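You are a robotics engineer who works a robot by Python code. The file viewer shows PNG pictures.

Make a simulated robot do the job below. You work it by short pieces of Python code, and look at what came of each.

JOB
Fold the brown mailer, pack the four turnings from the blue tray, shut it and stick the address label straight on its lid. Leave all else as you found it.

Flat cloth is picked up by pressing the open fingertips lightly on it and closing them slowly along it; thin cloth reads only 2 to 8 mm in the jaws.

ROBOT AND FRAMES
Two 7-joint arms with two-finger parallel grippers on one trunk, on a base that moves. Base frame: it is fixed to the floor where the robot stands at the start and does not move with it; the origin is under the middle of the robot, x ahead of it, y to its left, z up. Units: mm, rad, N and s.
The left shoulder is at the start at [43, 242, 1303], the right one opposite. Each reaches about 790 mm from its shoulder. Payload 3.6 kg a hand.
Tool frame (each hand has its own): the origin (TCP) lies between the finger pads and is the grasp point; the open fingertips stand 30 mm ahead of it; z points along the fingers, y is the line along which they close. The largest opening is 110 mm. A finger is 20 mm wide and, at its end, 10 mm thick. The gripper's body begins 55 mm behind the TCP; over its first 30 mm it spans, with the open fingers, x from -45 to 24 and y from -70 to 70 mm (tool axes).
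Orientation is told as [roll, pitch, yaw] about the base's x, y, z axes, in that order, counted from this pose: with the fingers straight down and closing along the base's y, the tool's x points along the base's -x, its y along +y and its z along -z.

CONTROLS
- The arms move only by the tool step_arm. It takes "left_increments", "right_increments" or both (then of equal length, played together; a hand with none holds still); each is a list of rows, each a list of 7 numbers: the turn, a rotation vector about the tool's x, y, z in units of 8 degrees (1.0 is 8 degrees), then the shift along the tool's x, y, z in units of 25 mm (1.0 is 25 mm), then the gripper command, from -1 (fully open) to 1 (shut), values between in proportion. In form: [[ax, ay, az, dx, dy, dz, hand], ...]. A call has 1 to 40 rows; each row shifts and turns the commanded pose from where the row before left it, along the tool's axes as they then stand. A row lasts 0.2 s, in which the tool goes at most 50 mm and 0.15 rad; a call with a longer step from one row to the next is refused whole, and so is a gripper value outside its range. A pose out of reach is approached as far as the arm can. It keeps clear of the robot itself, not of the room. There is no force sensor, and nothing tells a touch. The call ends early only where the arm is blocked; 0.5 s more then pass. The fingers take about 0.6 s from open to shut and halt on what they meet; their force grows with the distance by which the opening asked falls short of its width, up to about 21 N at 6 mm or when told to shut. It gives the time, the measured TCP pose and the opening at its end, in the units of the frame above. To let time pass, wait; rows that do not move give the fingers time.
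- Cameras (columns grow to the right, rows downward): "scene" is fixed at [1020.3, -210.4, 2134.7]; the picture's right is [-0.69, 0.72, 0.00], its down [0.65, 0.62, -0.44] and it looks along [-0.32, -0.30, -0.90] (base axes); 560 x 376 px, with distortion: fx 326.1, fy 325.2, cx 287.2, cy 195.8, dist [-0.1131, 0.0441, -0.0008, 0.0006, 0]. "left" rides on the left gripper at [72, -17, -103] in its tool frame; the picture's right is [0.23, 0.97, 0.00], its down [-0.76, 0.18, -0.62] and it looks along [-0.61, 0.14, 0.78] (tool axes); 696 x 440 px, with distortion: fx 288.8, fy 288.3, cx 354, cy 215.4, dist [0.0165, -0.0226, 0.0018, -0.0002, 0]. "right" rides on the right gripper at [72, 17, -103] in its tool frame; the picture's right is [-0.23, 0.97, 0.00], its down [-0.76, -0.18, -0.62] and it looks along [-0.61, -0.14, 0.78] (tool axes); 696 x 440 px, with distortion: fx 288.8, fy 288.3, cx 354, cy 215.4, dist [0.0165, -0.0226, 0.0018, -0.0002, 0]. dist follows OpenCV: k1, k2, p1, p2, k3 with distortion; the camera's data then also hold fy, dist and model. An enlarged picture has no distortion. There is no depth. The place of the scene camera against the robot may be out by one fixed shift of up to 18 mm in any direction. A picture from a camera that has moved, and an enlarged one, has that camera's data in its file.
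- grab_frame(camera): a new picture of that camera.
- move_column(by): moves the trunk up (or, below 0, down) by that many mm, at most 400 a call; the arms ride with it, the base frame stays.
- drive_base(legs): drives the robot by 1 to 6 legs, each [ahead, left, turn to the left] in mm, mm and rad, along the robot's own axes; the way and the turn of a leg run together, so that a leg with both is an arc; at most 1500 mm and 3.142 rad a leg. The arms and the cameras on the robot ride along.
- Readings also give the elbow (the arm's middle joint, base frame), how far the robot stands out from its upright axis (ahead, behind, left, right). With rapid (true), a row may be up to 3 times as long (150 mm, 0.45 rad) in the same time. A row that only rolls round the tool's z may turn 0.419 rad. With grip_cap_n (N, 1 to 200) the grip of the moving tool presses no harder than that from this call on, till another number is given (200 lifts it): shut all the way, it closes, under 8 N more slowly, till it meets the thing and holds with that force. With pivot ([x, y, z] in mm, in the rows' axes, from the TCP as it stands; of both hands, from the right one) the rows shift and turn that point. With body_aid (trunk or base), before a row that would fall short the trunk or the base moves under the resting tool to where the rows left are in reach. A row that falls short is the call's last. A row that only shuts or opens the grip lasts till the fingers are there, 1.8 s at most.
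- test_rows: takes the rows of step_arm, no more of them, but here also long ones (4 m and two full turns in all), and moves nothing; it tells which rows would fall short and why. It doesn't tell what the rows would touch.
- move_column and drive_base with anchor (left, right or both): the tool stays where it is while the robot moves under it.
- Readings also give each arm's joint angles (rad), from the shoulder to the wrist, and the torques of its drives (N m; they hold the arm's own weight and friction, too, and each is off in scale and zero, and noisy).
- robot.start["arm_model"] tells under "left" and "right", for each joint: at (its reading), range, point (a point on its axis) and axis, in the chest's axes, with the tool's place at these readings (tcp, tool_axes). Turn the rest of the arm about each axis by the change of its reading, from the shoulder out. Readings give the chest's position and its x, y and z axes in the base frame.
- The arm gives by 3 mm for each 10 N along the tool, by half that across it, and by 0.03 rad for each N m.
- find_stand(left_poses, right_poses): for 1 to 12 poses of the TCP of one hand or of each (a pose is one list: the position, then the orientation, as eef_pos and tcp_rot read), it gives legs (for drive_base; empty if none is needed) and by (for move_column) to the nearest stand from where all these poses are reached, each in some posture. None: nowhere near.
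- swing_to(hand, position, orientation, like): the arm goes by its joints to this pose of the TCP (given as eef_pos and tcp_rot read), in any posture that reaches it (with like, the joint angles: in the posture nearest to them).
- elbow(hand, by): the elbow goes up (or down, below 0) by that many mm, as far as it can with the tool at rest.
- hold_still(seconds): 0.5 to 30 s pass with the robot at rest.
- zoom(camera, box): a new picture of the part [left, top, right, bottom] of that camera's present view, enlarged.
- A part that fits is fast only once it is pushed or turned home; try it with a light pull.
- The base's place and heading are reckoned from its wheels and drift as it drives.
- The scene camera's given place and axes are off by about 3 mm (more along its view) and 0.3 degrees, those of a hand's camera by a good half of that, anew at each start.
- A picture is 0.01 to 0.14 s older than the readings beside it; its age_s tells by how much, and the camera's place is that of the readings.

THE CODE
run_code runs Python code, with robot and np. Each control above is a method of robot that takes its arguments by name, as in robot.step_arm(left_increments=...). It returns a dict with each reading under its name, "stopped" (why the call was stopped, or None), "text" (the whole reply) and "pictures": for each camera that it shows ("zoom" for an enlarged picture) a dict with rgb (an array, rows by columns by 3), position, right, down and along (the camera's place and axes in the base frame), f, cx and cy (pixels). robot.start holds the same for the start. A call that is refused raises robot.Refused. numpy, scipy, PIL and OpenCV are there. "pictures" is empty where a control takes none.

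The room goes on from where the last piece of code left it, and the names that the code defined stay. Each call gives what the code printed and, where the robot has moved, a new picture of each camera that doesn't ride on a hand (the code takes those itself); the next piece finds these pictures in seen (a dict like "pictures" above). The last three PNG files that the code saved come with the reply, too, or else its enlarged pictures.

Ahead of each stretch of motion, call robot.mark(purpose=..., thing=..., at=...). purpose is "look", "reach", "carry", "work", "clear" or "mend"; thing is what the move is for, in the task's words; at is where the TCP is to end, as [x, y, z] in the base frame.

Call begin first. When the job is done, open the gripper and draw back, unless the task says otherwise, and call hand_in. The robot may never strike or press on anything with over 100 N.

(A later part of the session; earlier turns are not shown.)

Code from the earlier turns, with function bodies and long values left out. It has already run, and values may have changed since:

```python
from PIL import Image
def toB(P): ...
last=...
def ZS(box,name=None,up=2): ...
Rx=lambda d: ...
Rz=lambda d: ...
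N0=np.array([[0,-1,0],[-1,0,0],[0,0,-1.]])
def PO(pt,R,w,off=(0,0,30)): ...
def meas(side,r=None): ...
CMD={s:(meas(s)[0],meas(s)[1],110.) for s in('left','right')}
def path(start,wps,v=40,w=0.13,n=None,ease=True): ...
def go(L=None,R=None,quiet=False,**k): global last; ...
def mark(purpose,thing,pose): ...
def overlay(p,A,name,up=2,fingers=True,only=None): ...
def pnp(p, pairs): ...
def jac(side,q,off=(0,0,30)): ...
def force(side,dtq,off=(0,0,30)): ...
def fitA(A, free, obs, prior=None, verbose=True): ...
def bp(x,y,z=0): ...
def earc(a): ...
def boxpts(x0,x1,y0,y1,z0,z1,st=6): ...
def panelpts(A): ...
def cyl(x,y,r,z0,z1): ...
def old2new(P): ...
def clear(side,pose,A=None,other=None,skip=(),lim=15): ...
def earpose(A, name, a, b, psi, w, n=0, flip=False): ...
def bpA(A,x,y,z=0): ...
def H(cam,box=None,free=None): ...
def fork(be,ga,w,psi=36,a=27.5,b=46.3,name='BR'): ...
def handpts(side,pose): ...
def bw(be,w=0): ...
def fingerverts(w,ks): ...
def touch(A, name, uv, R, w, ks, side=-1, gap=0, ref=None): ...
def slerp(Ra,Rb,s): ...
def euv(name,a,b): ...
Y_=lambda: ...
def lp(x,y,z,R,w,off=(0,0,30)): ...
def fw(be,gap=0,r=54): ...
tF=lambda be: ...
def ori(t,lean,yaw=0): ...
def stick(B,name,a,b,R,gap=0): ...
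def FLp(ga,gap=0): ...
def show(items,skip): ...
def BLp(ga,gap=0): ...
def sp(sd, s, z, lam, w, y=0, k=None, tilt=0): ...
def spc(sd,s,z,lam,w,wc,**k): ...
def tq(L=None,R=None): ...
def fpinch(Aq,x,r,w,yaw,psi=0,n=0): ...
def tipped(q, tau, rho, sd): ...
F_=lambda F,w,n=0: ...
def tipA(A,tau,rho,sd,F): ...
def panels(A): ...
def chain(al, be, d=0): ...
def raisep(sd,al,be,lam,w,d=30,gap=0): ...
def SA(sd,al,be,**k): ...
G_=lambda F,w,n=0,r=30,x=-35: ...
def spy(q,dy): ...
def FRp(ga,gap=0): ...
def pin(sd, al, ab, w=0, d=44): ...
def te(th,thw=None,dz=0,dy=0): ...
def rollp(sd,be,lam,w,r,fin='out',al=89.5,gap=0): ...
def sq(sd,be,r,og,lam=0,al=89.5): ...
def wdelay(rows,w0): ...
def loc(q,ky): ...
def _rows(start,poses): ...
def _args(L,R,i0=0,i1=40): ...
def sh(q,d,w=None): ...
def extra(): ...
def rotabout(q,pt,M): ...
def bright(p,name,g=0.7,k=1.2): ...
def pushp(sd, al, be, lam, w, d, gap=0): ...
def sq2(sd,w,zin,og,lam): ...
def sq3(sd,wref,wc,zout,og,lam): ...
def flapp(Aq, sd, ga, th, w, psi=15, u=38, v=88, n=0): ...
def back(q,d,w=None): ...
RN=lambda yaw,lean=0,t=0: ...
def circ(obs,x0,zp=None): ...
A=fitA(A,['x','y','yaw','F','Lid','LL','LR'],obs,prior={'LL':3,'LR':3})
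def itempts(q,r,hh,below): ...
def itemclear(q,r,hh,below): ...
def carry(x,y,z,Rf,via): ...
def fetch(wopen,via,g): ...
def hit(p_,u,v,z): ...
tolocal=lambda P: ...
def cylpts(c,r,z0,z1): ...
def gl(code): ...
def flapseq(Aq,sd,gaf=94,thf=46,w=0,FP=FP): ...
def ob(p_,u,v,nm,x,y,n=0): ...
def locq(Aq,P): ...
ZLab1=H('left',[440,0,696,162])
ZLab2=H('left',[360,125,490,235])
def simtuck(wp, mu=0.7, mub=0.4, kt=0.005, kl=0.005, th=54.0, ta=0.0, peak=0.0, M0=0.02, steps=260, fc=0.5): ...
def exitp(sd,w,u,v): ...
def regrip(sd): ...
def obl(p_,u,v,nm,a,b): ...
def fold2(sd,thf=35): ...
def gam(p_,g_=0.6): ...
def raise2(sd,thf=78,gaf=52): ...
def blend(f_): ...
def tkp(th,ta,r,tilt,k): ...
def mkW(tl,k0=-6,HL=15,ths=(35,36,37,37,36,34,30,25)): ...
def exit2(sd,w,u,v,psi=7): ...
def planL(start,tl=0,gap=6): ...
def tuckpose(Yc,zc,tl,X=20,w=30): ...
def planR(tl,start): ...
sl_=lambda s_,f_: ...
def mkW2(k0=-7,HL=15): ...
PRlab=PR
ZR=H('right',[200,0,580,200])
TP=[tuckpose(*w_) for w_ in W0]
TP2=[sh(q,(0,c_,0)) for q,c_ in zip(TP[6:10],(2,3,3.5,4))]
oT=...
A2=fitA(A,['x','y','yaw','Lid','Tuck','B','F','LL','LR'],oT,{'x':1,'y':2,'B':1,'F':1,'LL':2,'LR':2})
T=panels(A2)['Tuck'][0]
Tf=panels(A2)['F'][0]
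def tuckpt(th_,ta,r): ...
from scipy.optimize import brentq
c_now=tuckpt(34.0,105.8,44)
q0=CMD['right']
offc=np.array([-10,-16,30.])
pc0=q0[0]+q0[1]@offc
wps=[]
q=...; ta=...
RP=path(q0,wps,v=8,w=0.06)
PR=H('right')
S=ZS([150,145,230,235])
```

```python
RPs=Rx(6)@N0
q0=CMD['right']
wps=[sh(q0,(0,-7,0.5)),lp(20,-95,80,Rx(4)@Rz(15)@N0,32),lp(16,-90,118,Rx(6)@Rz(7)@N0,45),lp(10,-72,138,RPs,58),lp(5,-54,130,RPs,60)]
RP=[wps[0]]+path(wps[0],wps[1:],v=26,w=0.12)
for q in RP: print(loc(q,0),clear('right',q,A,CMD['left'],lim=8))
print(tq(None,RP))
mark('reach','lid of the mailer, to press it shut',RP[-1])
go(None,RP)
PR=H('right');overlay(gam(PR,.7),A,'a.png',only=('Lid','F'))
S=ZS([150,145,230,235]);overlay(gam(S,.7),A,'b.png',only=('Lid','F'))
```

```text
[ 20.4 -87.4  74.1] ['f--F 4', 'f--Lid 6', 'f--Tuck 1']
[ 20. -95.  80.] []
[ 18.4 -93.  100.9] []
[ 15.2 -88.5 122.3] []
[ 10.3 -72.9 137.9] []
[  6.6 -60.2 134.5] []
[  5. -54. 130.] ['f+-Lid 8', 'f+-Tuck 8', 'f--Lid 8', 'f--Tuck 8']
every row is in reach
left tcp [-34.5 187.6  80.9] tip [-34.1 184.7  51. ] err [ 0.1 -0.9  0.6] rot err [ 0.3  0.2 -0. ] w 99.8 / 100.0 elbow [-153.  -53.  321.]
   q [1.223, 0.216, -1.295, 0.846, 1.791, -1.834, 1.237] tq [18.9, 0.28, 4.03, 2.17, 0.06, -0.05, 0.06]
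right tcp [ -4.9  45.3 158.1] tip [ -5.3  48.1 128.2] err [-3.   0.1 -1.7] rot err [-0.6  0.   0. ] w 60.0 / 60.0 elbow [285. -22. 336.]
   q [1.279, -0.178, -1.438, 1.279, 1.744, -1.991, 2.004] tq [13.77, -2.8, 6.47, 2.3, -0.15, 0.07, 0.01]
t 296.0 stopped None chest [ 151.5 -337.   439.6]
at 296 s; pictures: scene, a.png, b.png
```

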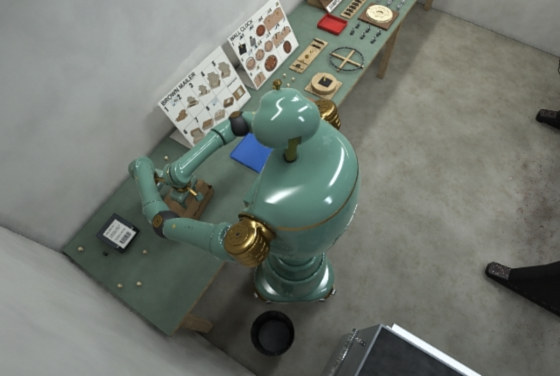

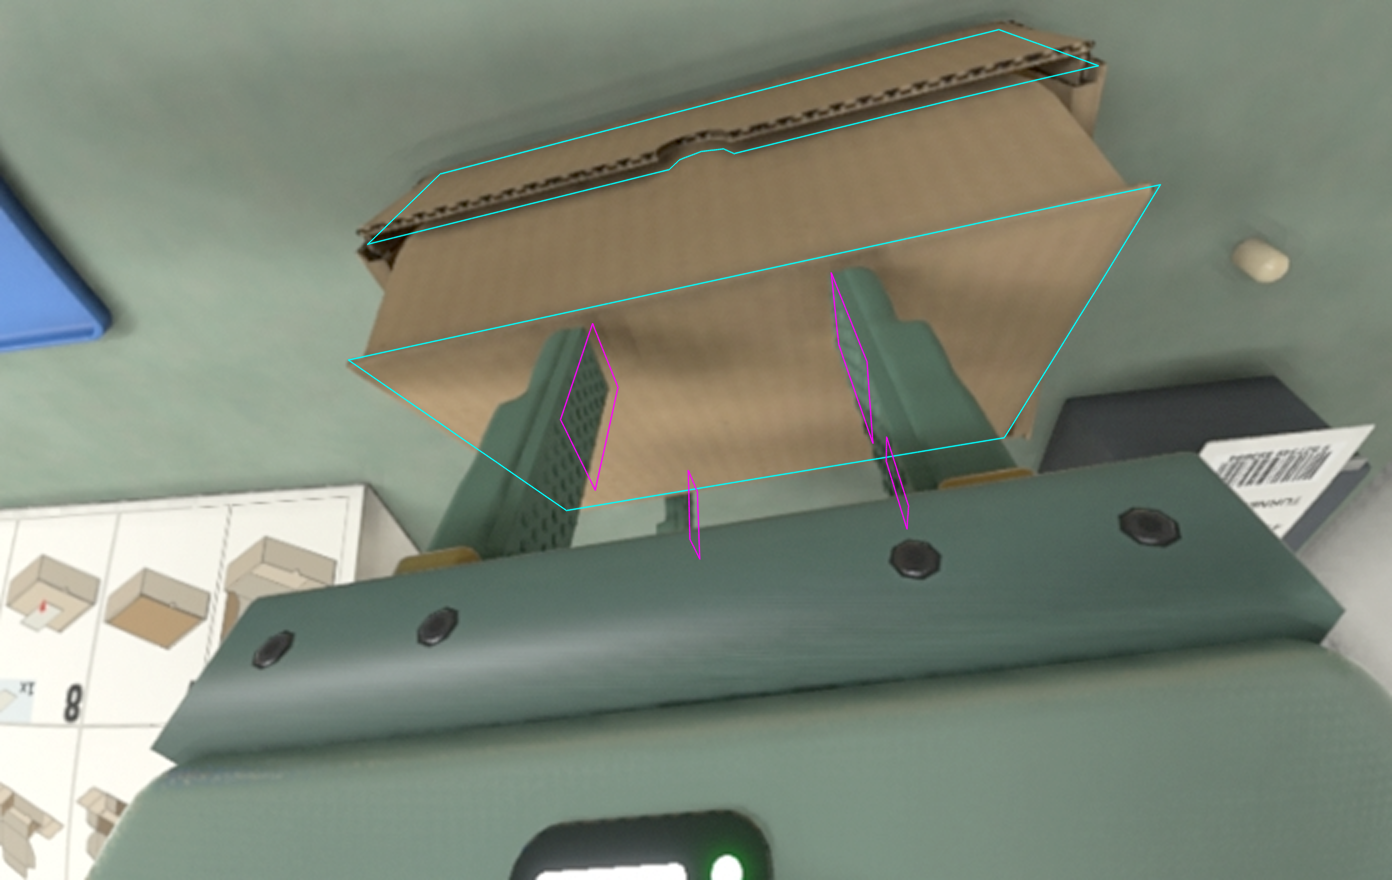

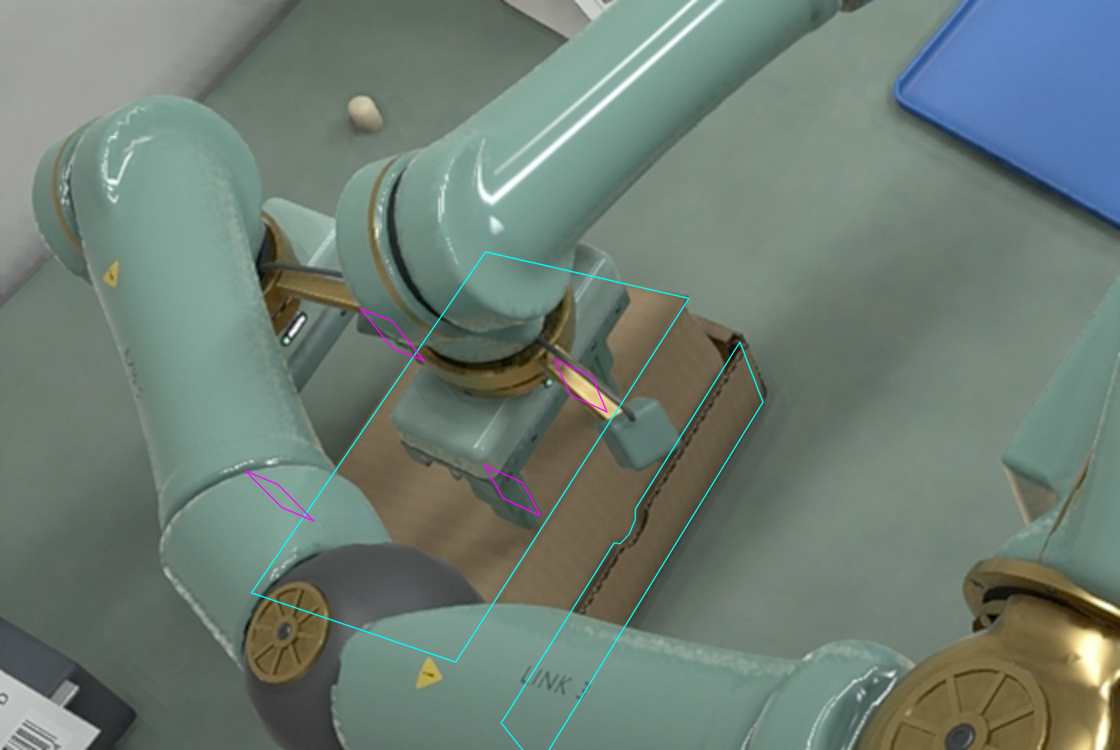

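```python
wps=[lp(6,-54.5,118,RPs,60),lp(6,-58,96,Rx(4)@N0,60),lp(6,-60,78,Rx(2)@N0,60),lp(6,-60,69.3,Rx(1)@N0,60)]
RP=path(CMD['right'],wps,v=11,w=0.1)
mark('work','press the lid shut',RP[-1])
tq0=np.array(last['right_joint torques'])
go(None,RP)
A.update(Lid=180-A['B'],Tuck=88,F=85)
PR=H('right');overlay(gam(PR,.7),A,'a.png',only=('Lid','F'))
S=ZS([150,145,230,235]);overlay(gam(S,.7),A,'b.png',only=('Lid','F'))
PL=H('left');overlay(gam(PL,.8),None,'c.png',fingers=False)
```

```text
left tcp [-34.5 187.6  81. ] tip [-34.1 184.7  51.1] err [ 0.1 -0.9  0.7] rot err [0.3 0.2 0. ] w 99.8 / 100.0 elbow [-153.  -53.  321.]
   q [1.223, 0.216, -1.295, 0.846, 1.789, -1.833, 1.237] tq [18.62, -0.23, 4.01, 2.47, 0.16, -0.12, 0.05]
right tcp [ -2.   42.9 101. ] tip [-2.1 43.3 71. ] err [-1.7  0.9  1.7] rot err [-0.1 -0.  -0.2] w 59.7 / 60.0 elbow [277. -37. 308.]
   q [1.173, -0.204, -1.456, 1.136, 1.665, -1.892, 1.861] tq [12.8, -3.35, 5.64, 2.42, -0.16, 0.1, -0.04]
t 297.9 stopped None chest [ 151.7 -337.3  439.6]
at 298 s; pictures: scene, a.png, b.png, c.png
```

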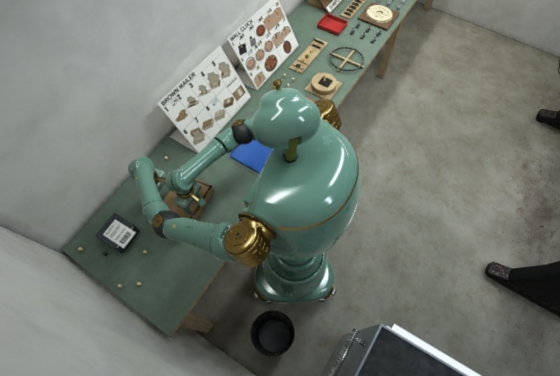

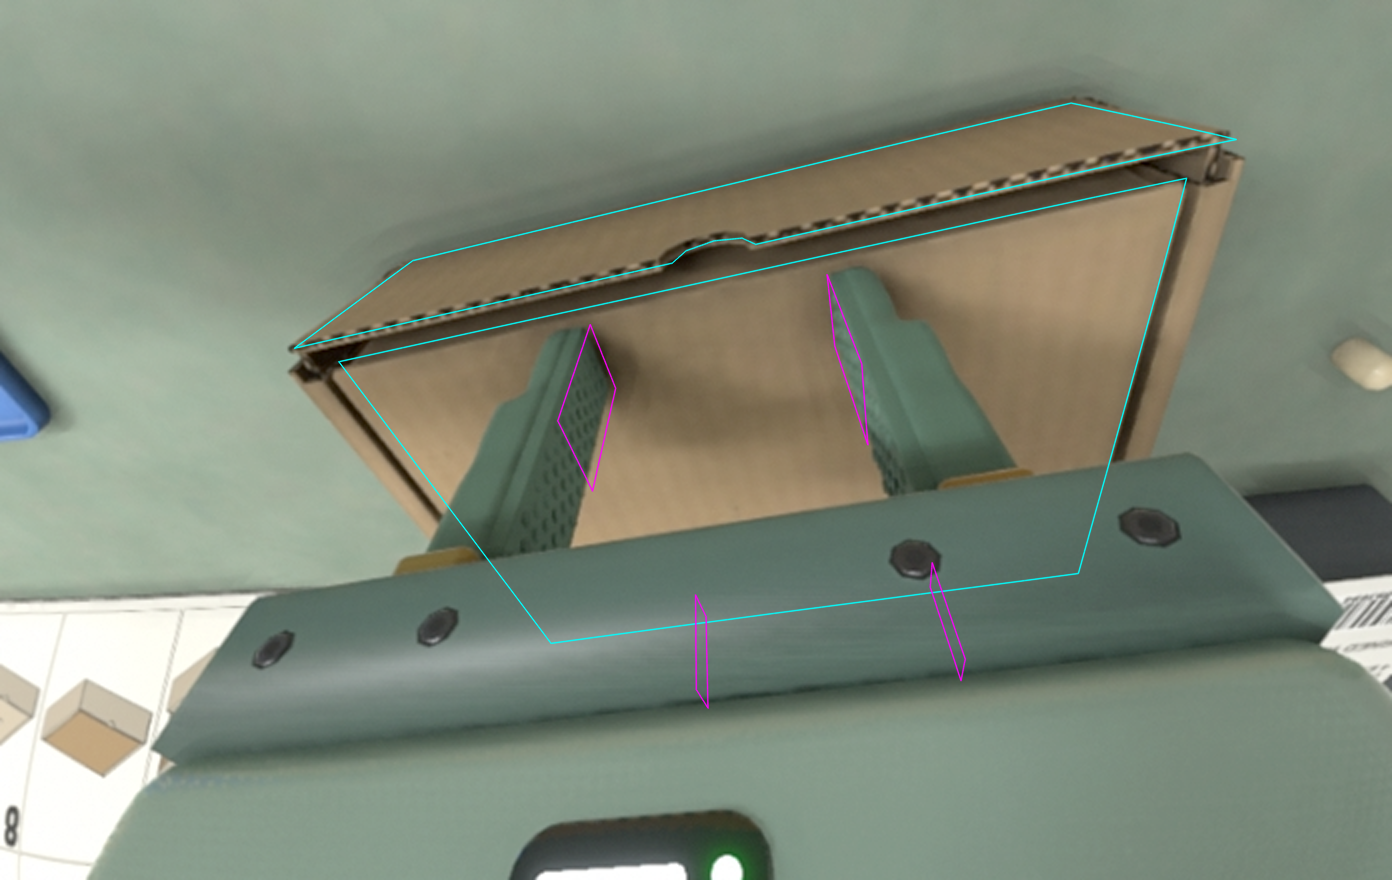

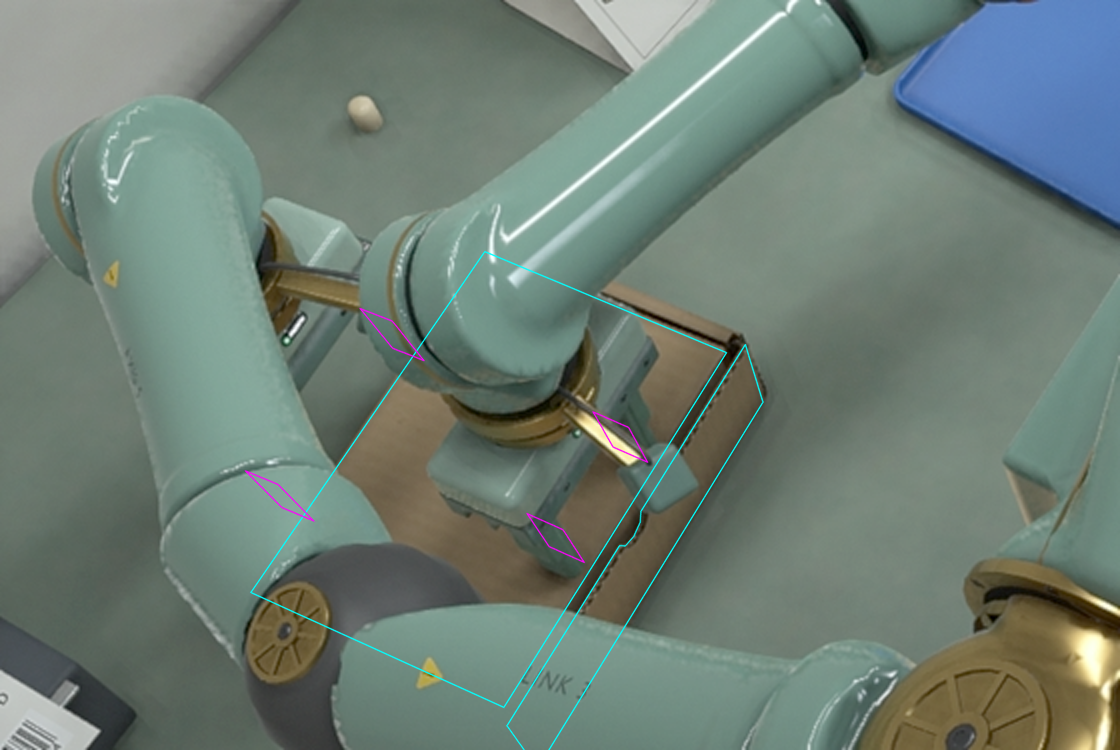

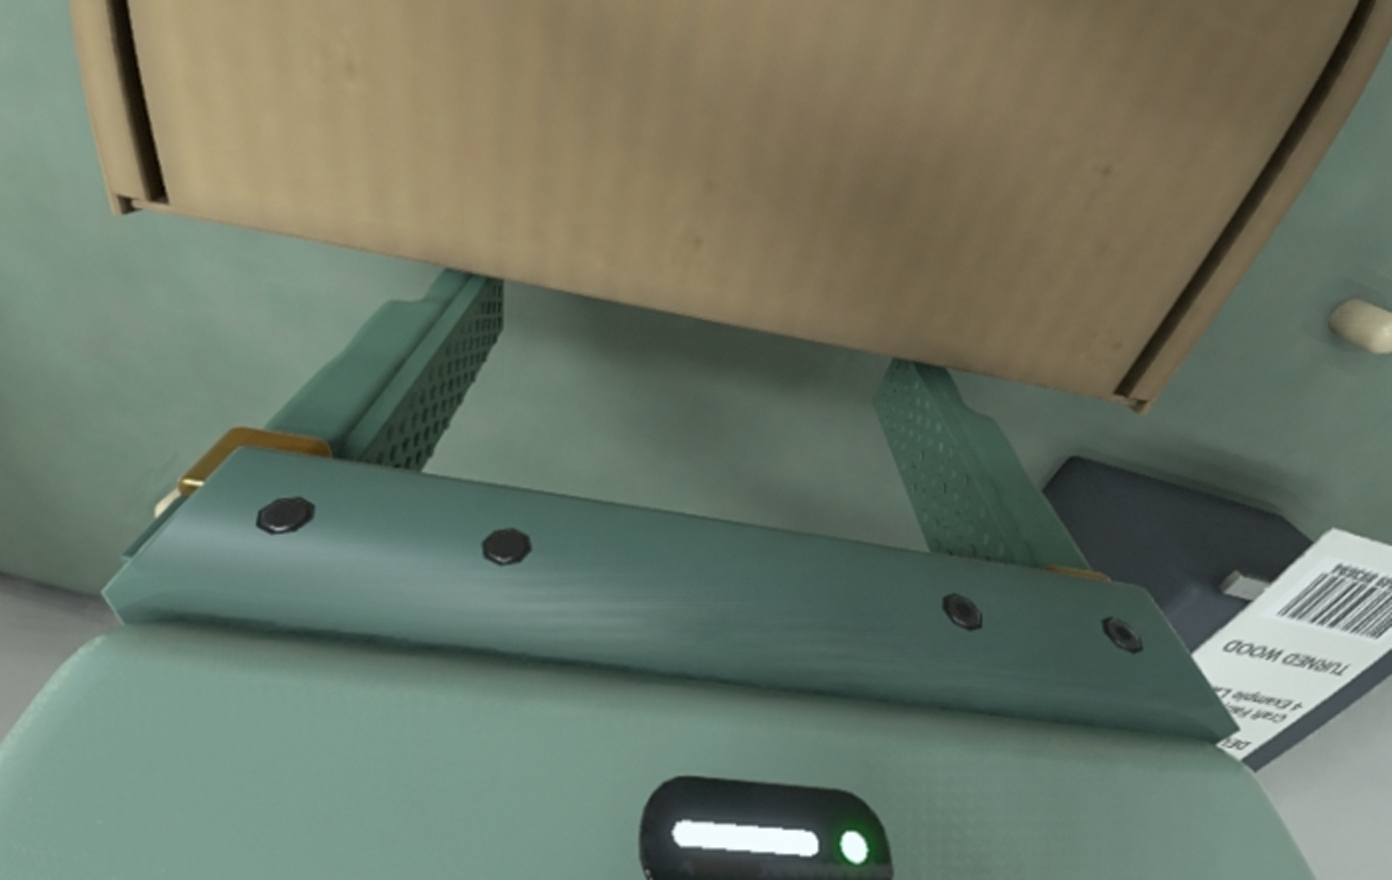

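```python
q0=CMD['right']
RP=[sh(q0,(0,0,-2.2)),sh(q0,(0,0,-2.2)),sh(q0,(0,-2,8)),sh(q0,(0,-22,16))]
go(None,RP)
PR=H('right');overlay(gam(PR,.7),A,'a.png',only=('Lid','F'))
S=ZS([150,145,230,235]);overlay(gam(S,.7),A,'b.png',only=('Lid','F'))
PL=H('left');overlay(gam(PL,.8),None,'c.png',fingers=False)
```

```text
left tcp [-34.2 187.5  80.9] tip [-33.9 184.6  51. ] err [ 0.4 -1.   0.6] rot err [ 0.4  0.2 -0. ] w 99.8 / 100.0 elbow [-153.  -52.  321.]
   q [1.222, 0.213, -1.295, 0.841, 1.787, -1.831, 1.234] tq [18.62, 0.55, 3.89, 2.37, 0.1, -0.12, 0.11]
right tcp [  1.8  19.1 115.2] tip [ 1.7 19.5 85.2] err [-1.  -1.1 -0.1] rot err [-0.3 -0.  -0.2] w 59.9 / 60.0 elbow [287. -33. 306.]
   q [1.171, -0.171, -1.456, 1.272, 1.709, -1.965, 1.986] tq [13.46, -4.4, 6.39, 2.55, 0.04, -0.02, -0.07]
t 299.2 stopped None chest [ 150.9 -337.9  439.4]
at 299 s; pictures: scene, a.png, b.png, c.png
```

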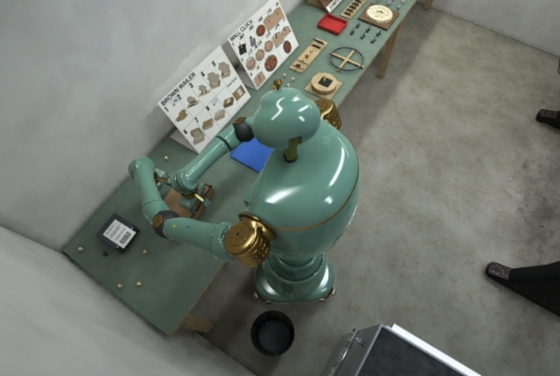

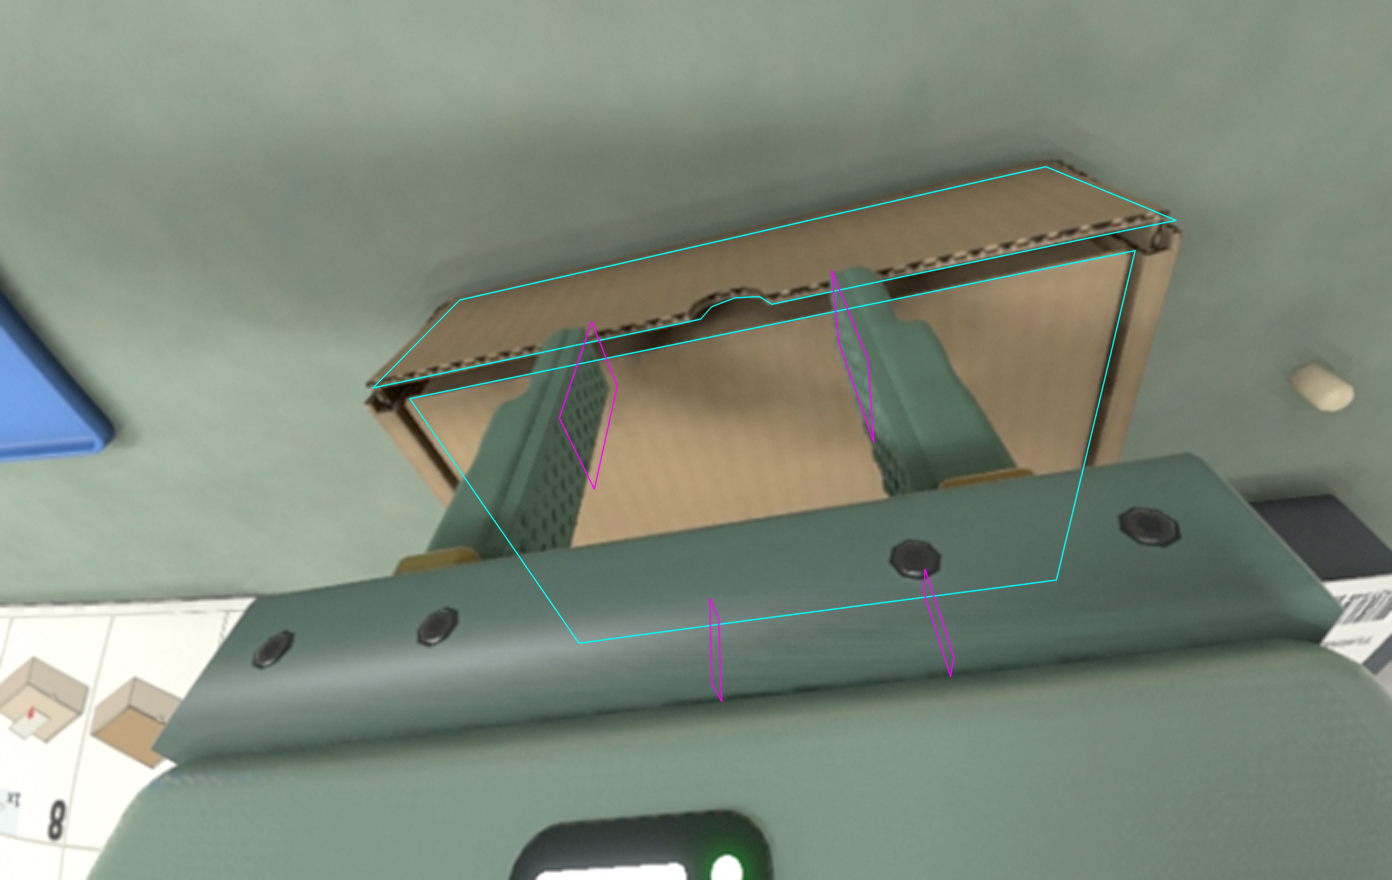

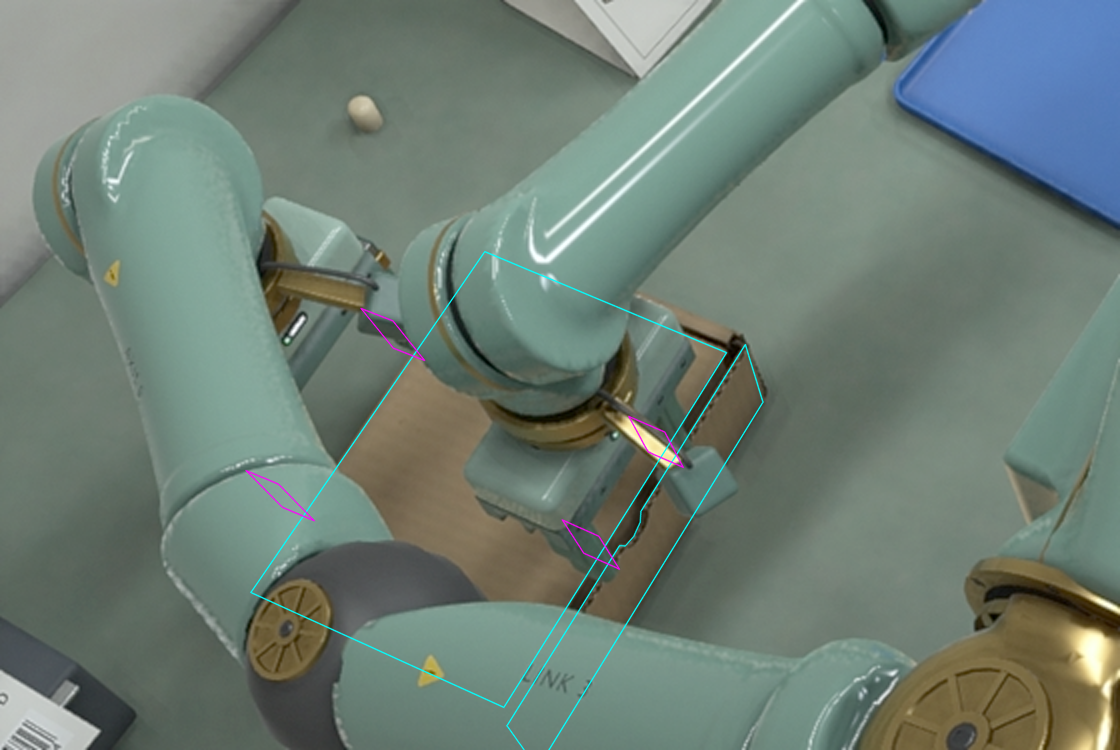

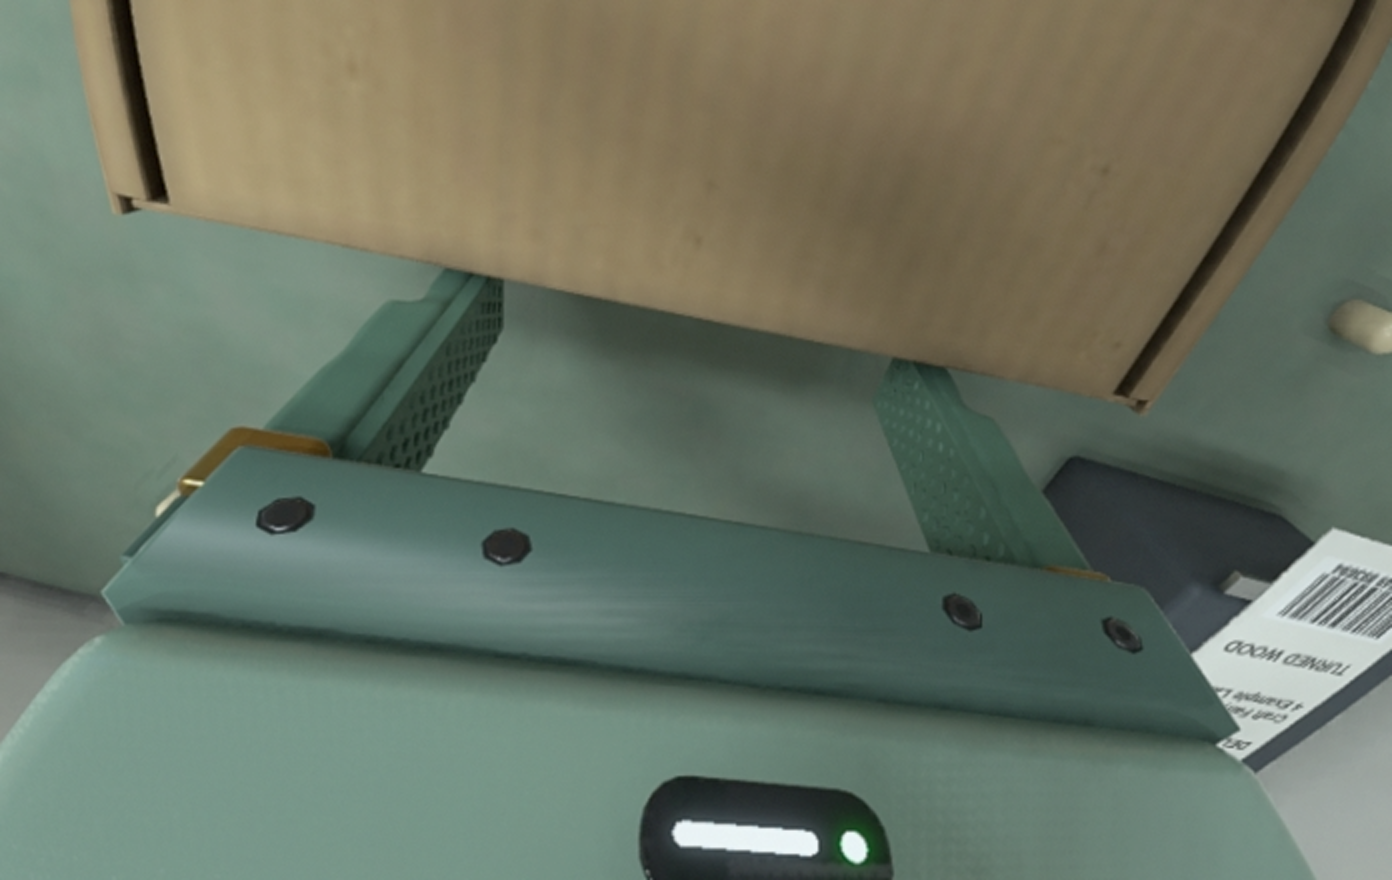

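```python
RF=Rx(4)@N0
RP=[lp(5,-98,80,Rx(2)@N0,60),lp(4,-99,63,RF,60),lp(4,-93,57,RF,60),lp(4,-87.5,57,RF,60),lp(4,-83.5,57,RF,60),lp(4,-83,57,RF,60)]
mark('work','push the front wall upright',RP[-1])
go(None,RP)
PR=H('right');overlay(gam(PR,.7),A,'a.png',only=('Lid','F'))
S=ZS([150,145,230,235]);overlay(gam(S,.7),A,'b.png',only=('Lid','F'))
```

```text
left tcp [-33.9 187.9  82.7] tip [-33.6 185.1  52.8] err [ 0.7 -0.6  2.4] rot err [0.5 0.2 0.1] w 99.8 / 100.0 elbow [-153.  -52.  321.]
   q [1.222, 0.215, -1.295, 0.841, 1.785, -1.827, 1.234] tq [17.61, 0.18, 3.64, 2.76, 0.5, -0.28, 0.04]
right tcp [-2.2 15.2 86.7] tip [-2.4 16.9 56.8] err [-3.4 -2.2 -0.2] rot err [-0.5 -0.2 -0.1] w 59.9 / 60.0 elbow [285. -41. 293.]
   q [1.121, -0.176, -1.497, 1.262, 1.585, -1.888, 1.963] tq [14.55, -2.85, 6.68, 1.79, -1.04, -0.24, -0.07]
t 300.5 stopped None chest [ 150.8 -337.9  439.4]
at 301 s; pictures: scene, a.png, b.png
```

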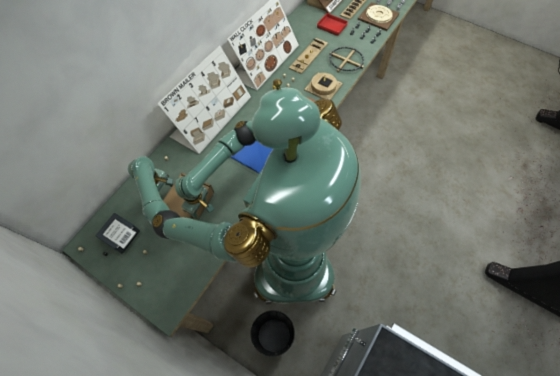

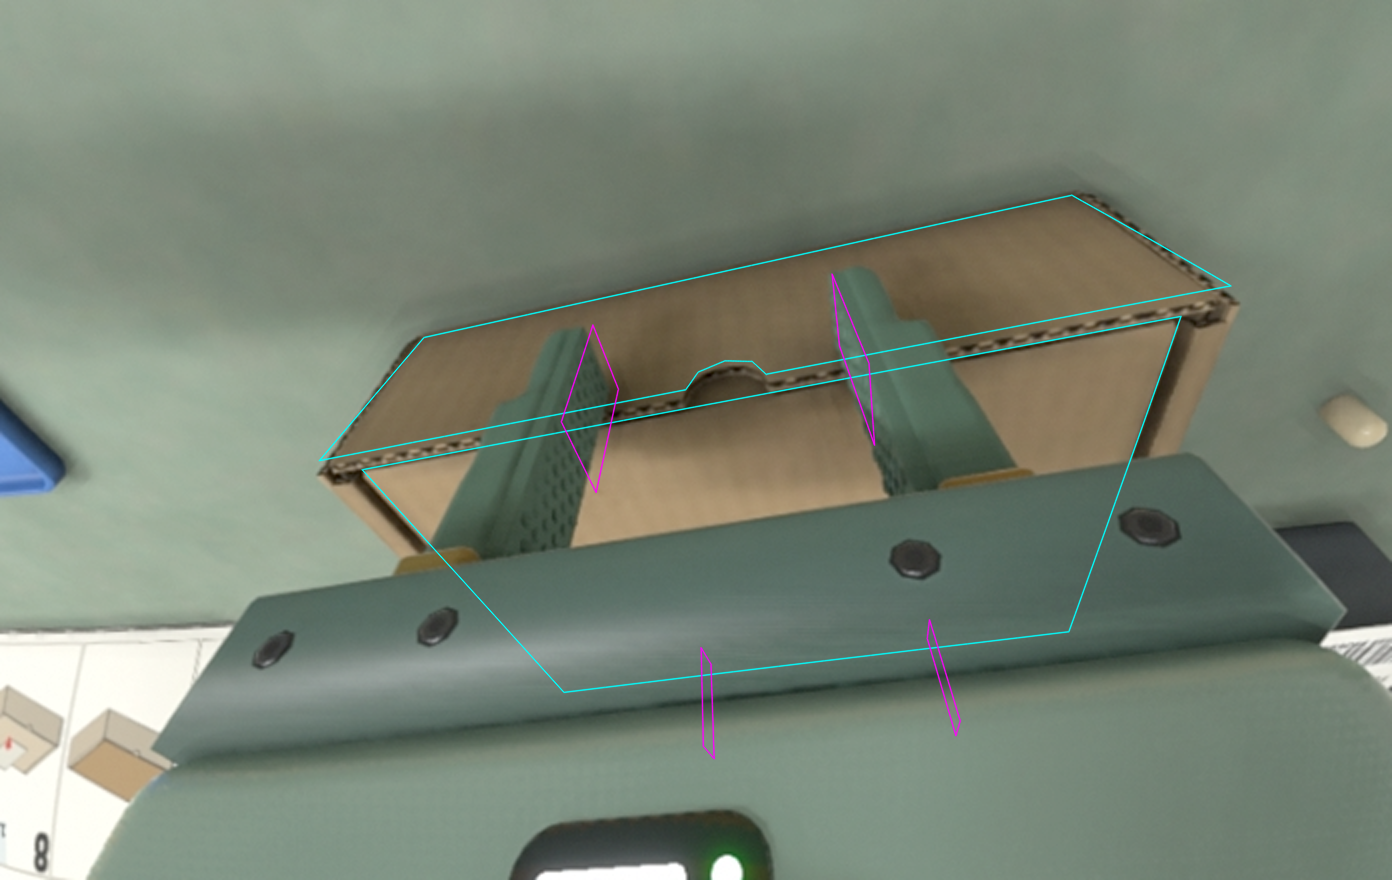

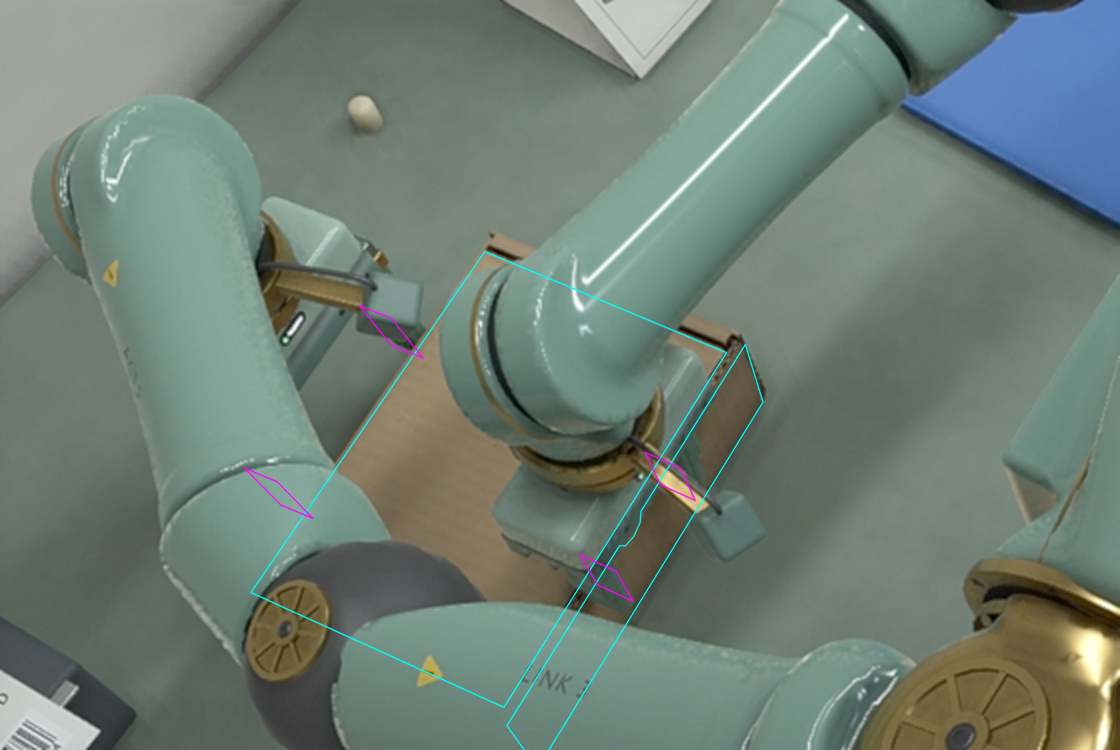

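```python
SL=ZS([92,207,146,257]);overlay(gam(SL,.8),None,'a.png',fingers=False)
overlay(gam(ZLab1,.7),None,'b.png',fingers=False)
ZLab4=H('left',[500,205,696,400]);overlay(gam(ZLab4,.7),None,'c.png',fingers=False)
for n_,p_ in(('SL',SL),('1',ZLab1),('2',ZLab2),('4',ZLab4),('R',PRlab)): print(n_,np.round(toB(p_['position'])))
```

```text
SL [-258. -570. 1270.]
1 [-258.   97.  278.]
2 [ -76. -104.  162.]
4 [ -9. 130. 194.]
R [ 30. -38. 357.]
at 301 s; pictures: a.png, b.png, c.png
```

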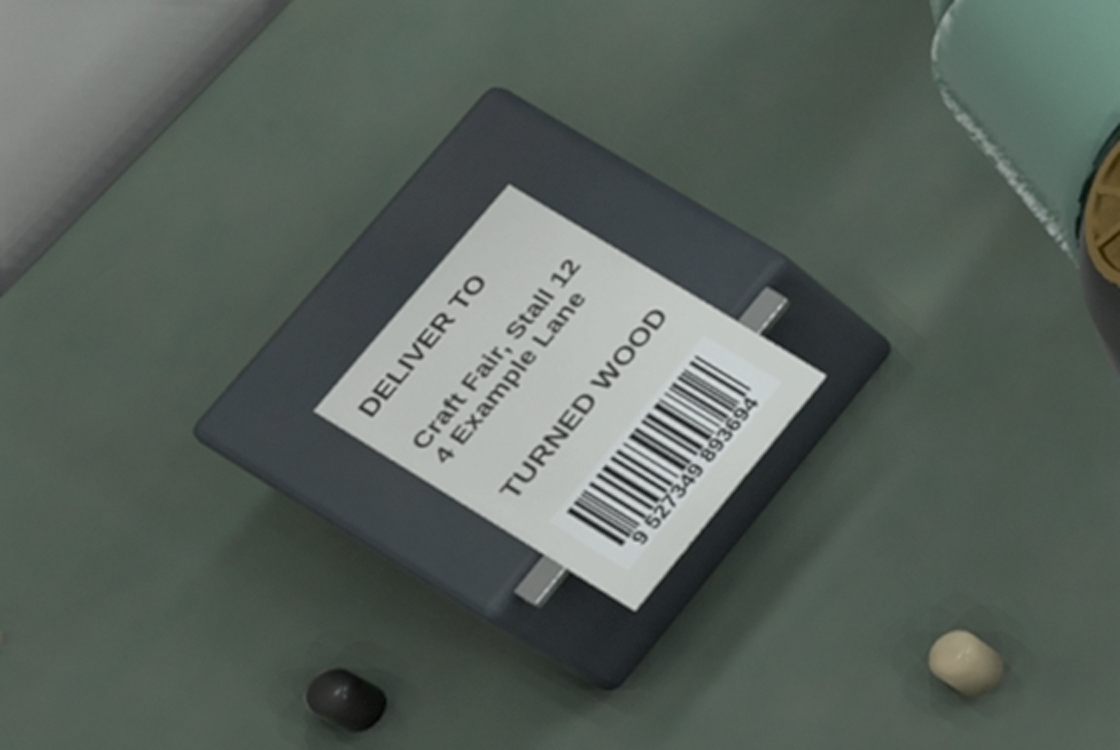

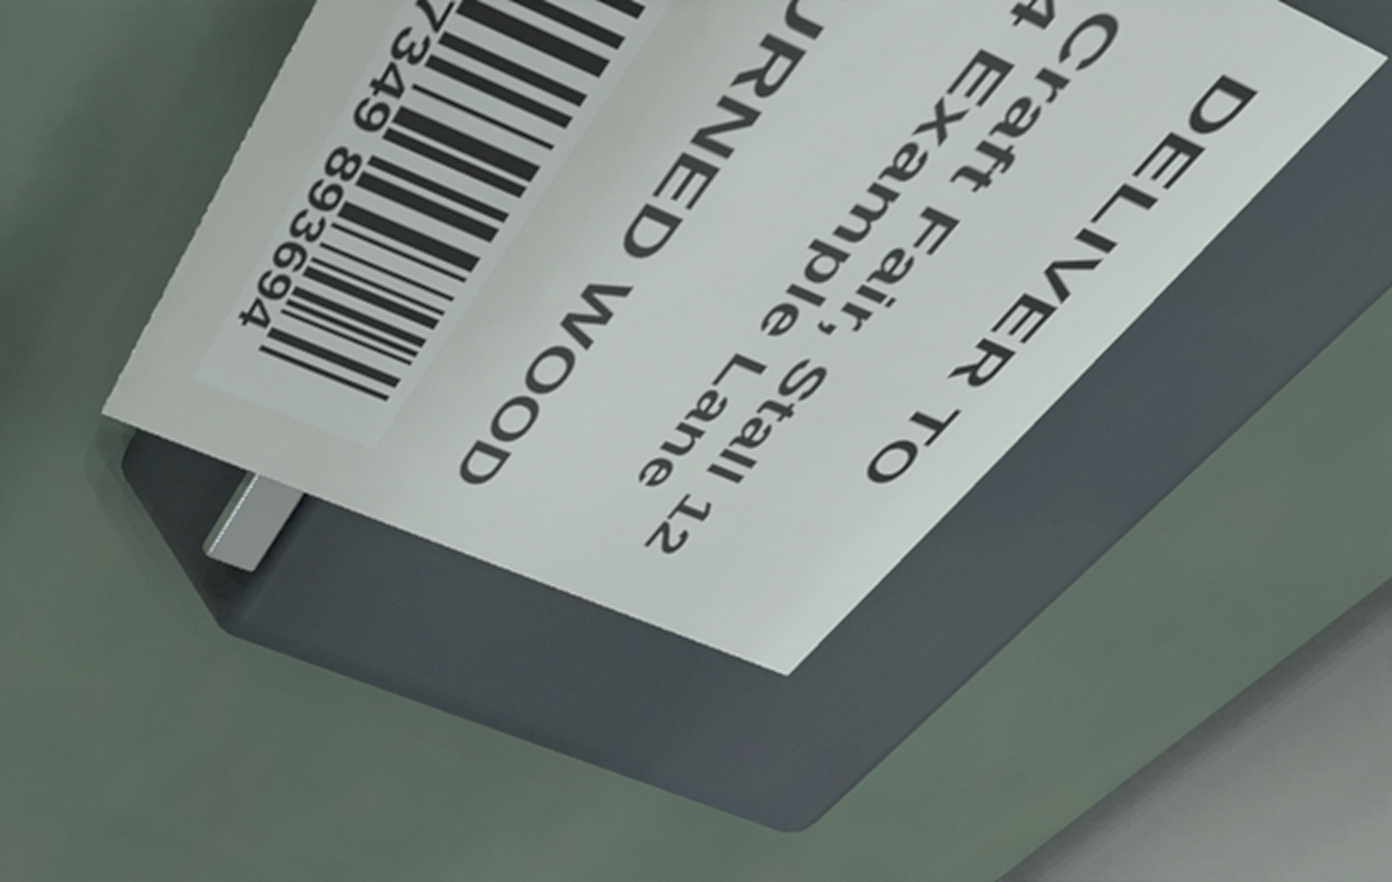

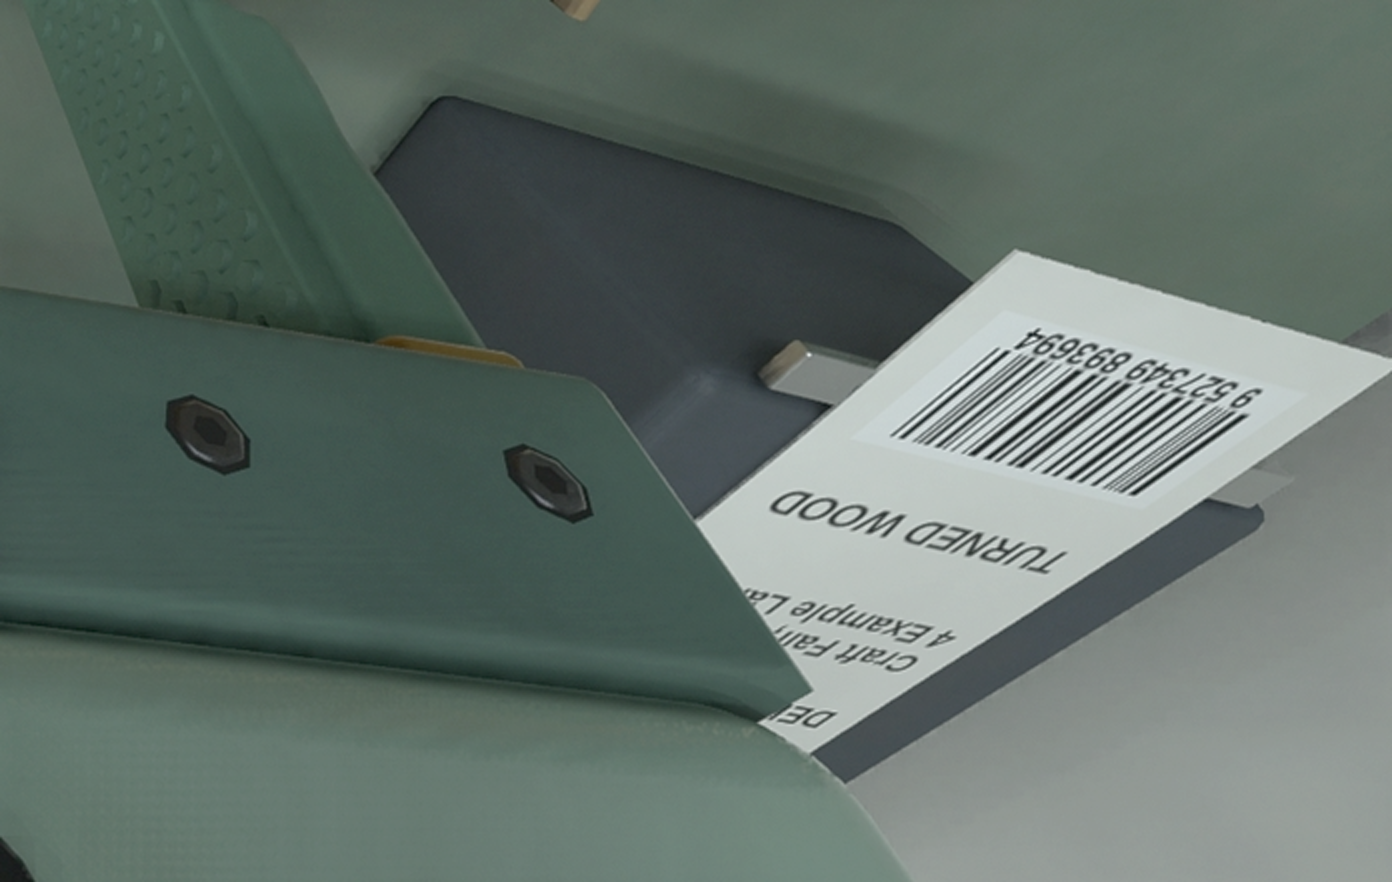

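```python
overlay(gam(ZLab2,.6),None,'a.png',fingers=False)
overlay(gam(ZR,.7),None,'b.png',fingers=False)
ZSh=H('right',[0,310,200,440]);Image.fromarray(ZSh['rgb']).rotate(180).save('c.png')
```

```text
at 301 s; pictures: a.png, b.png, c.png
```

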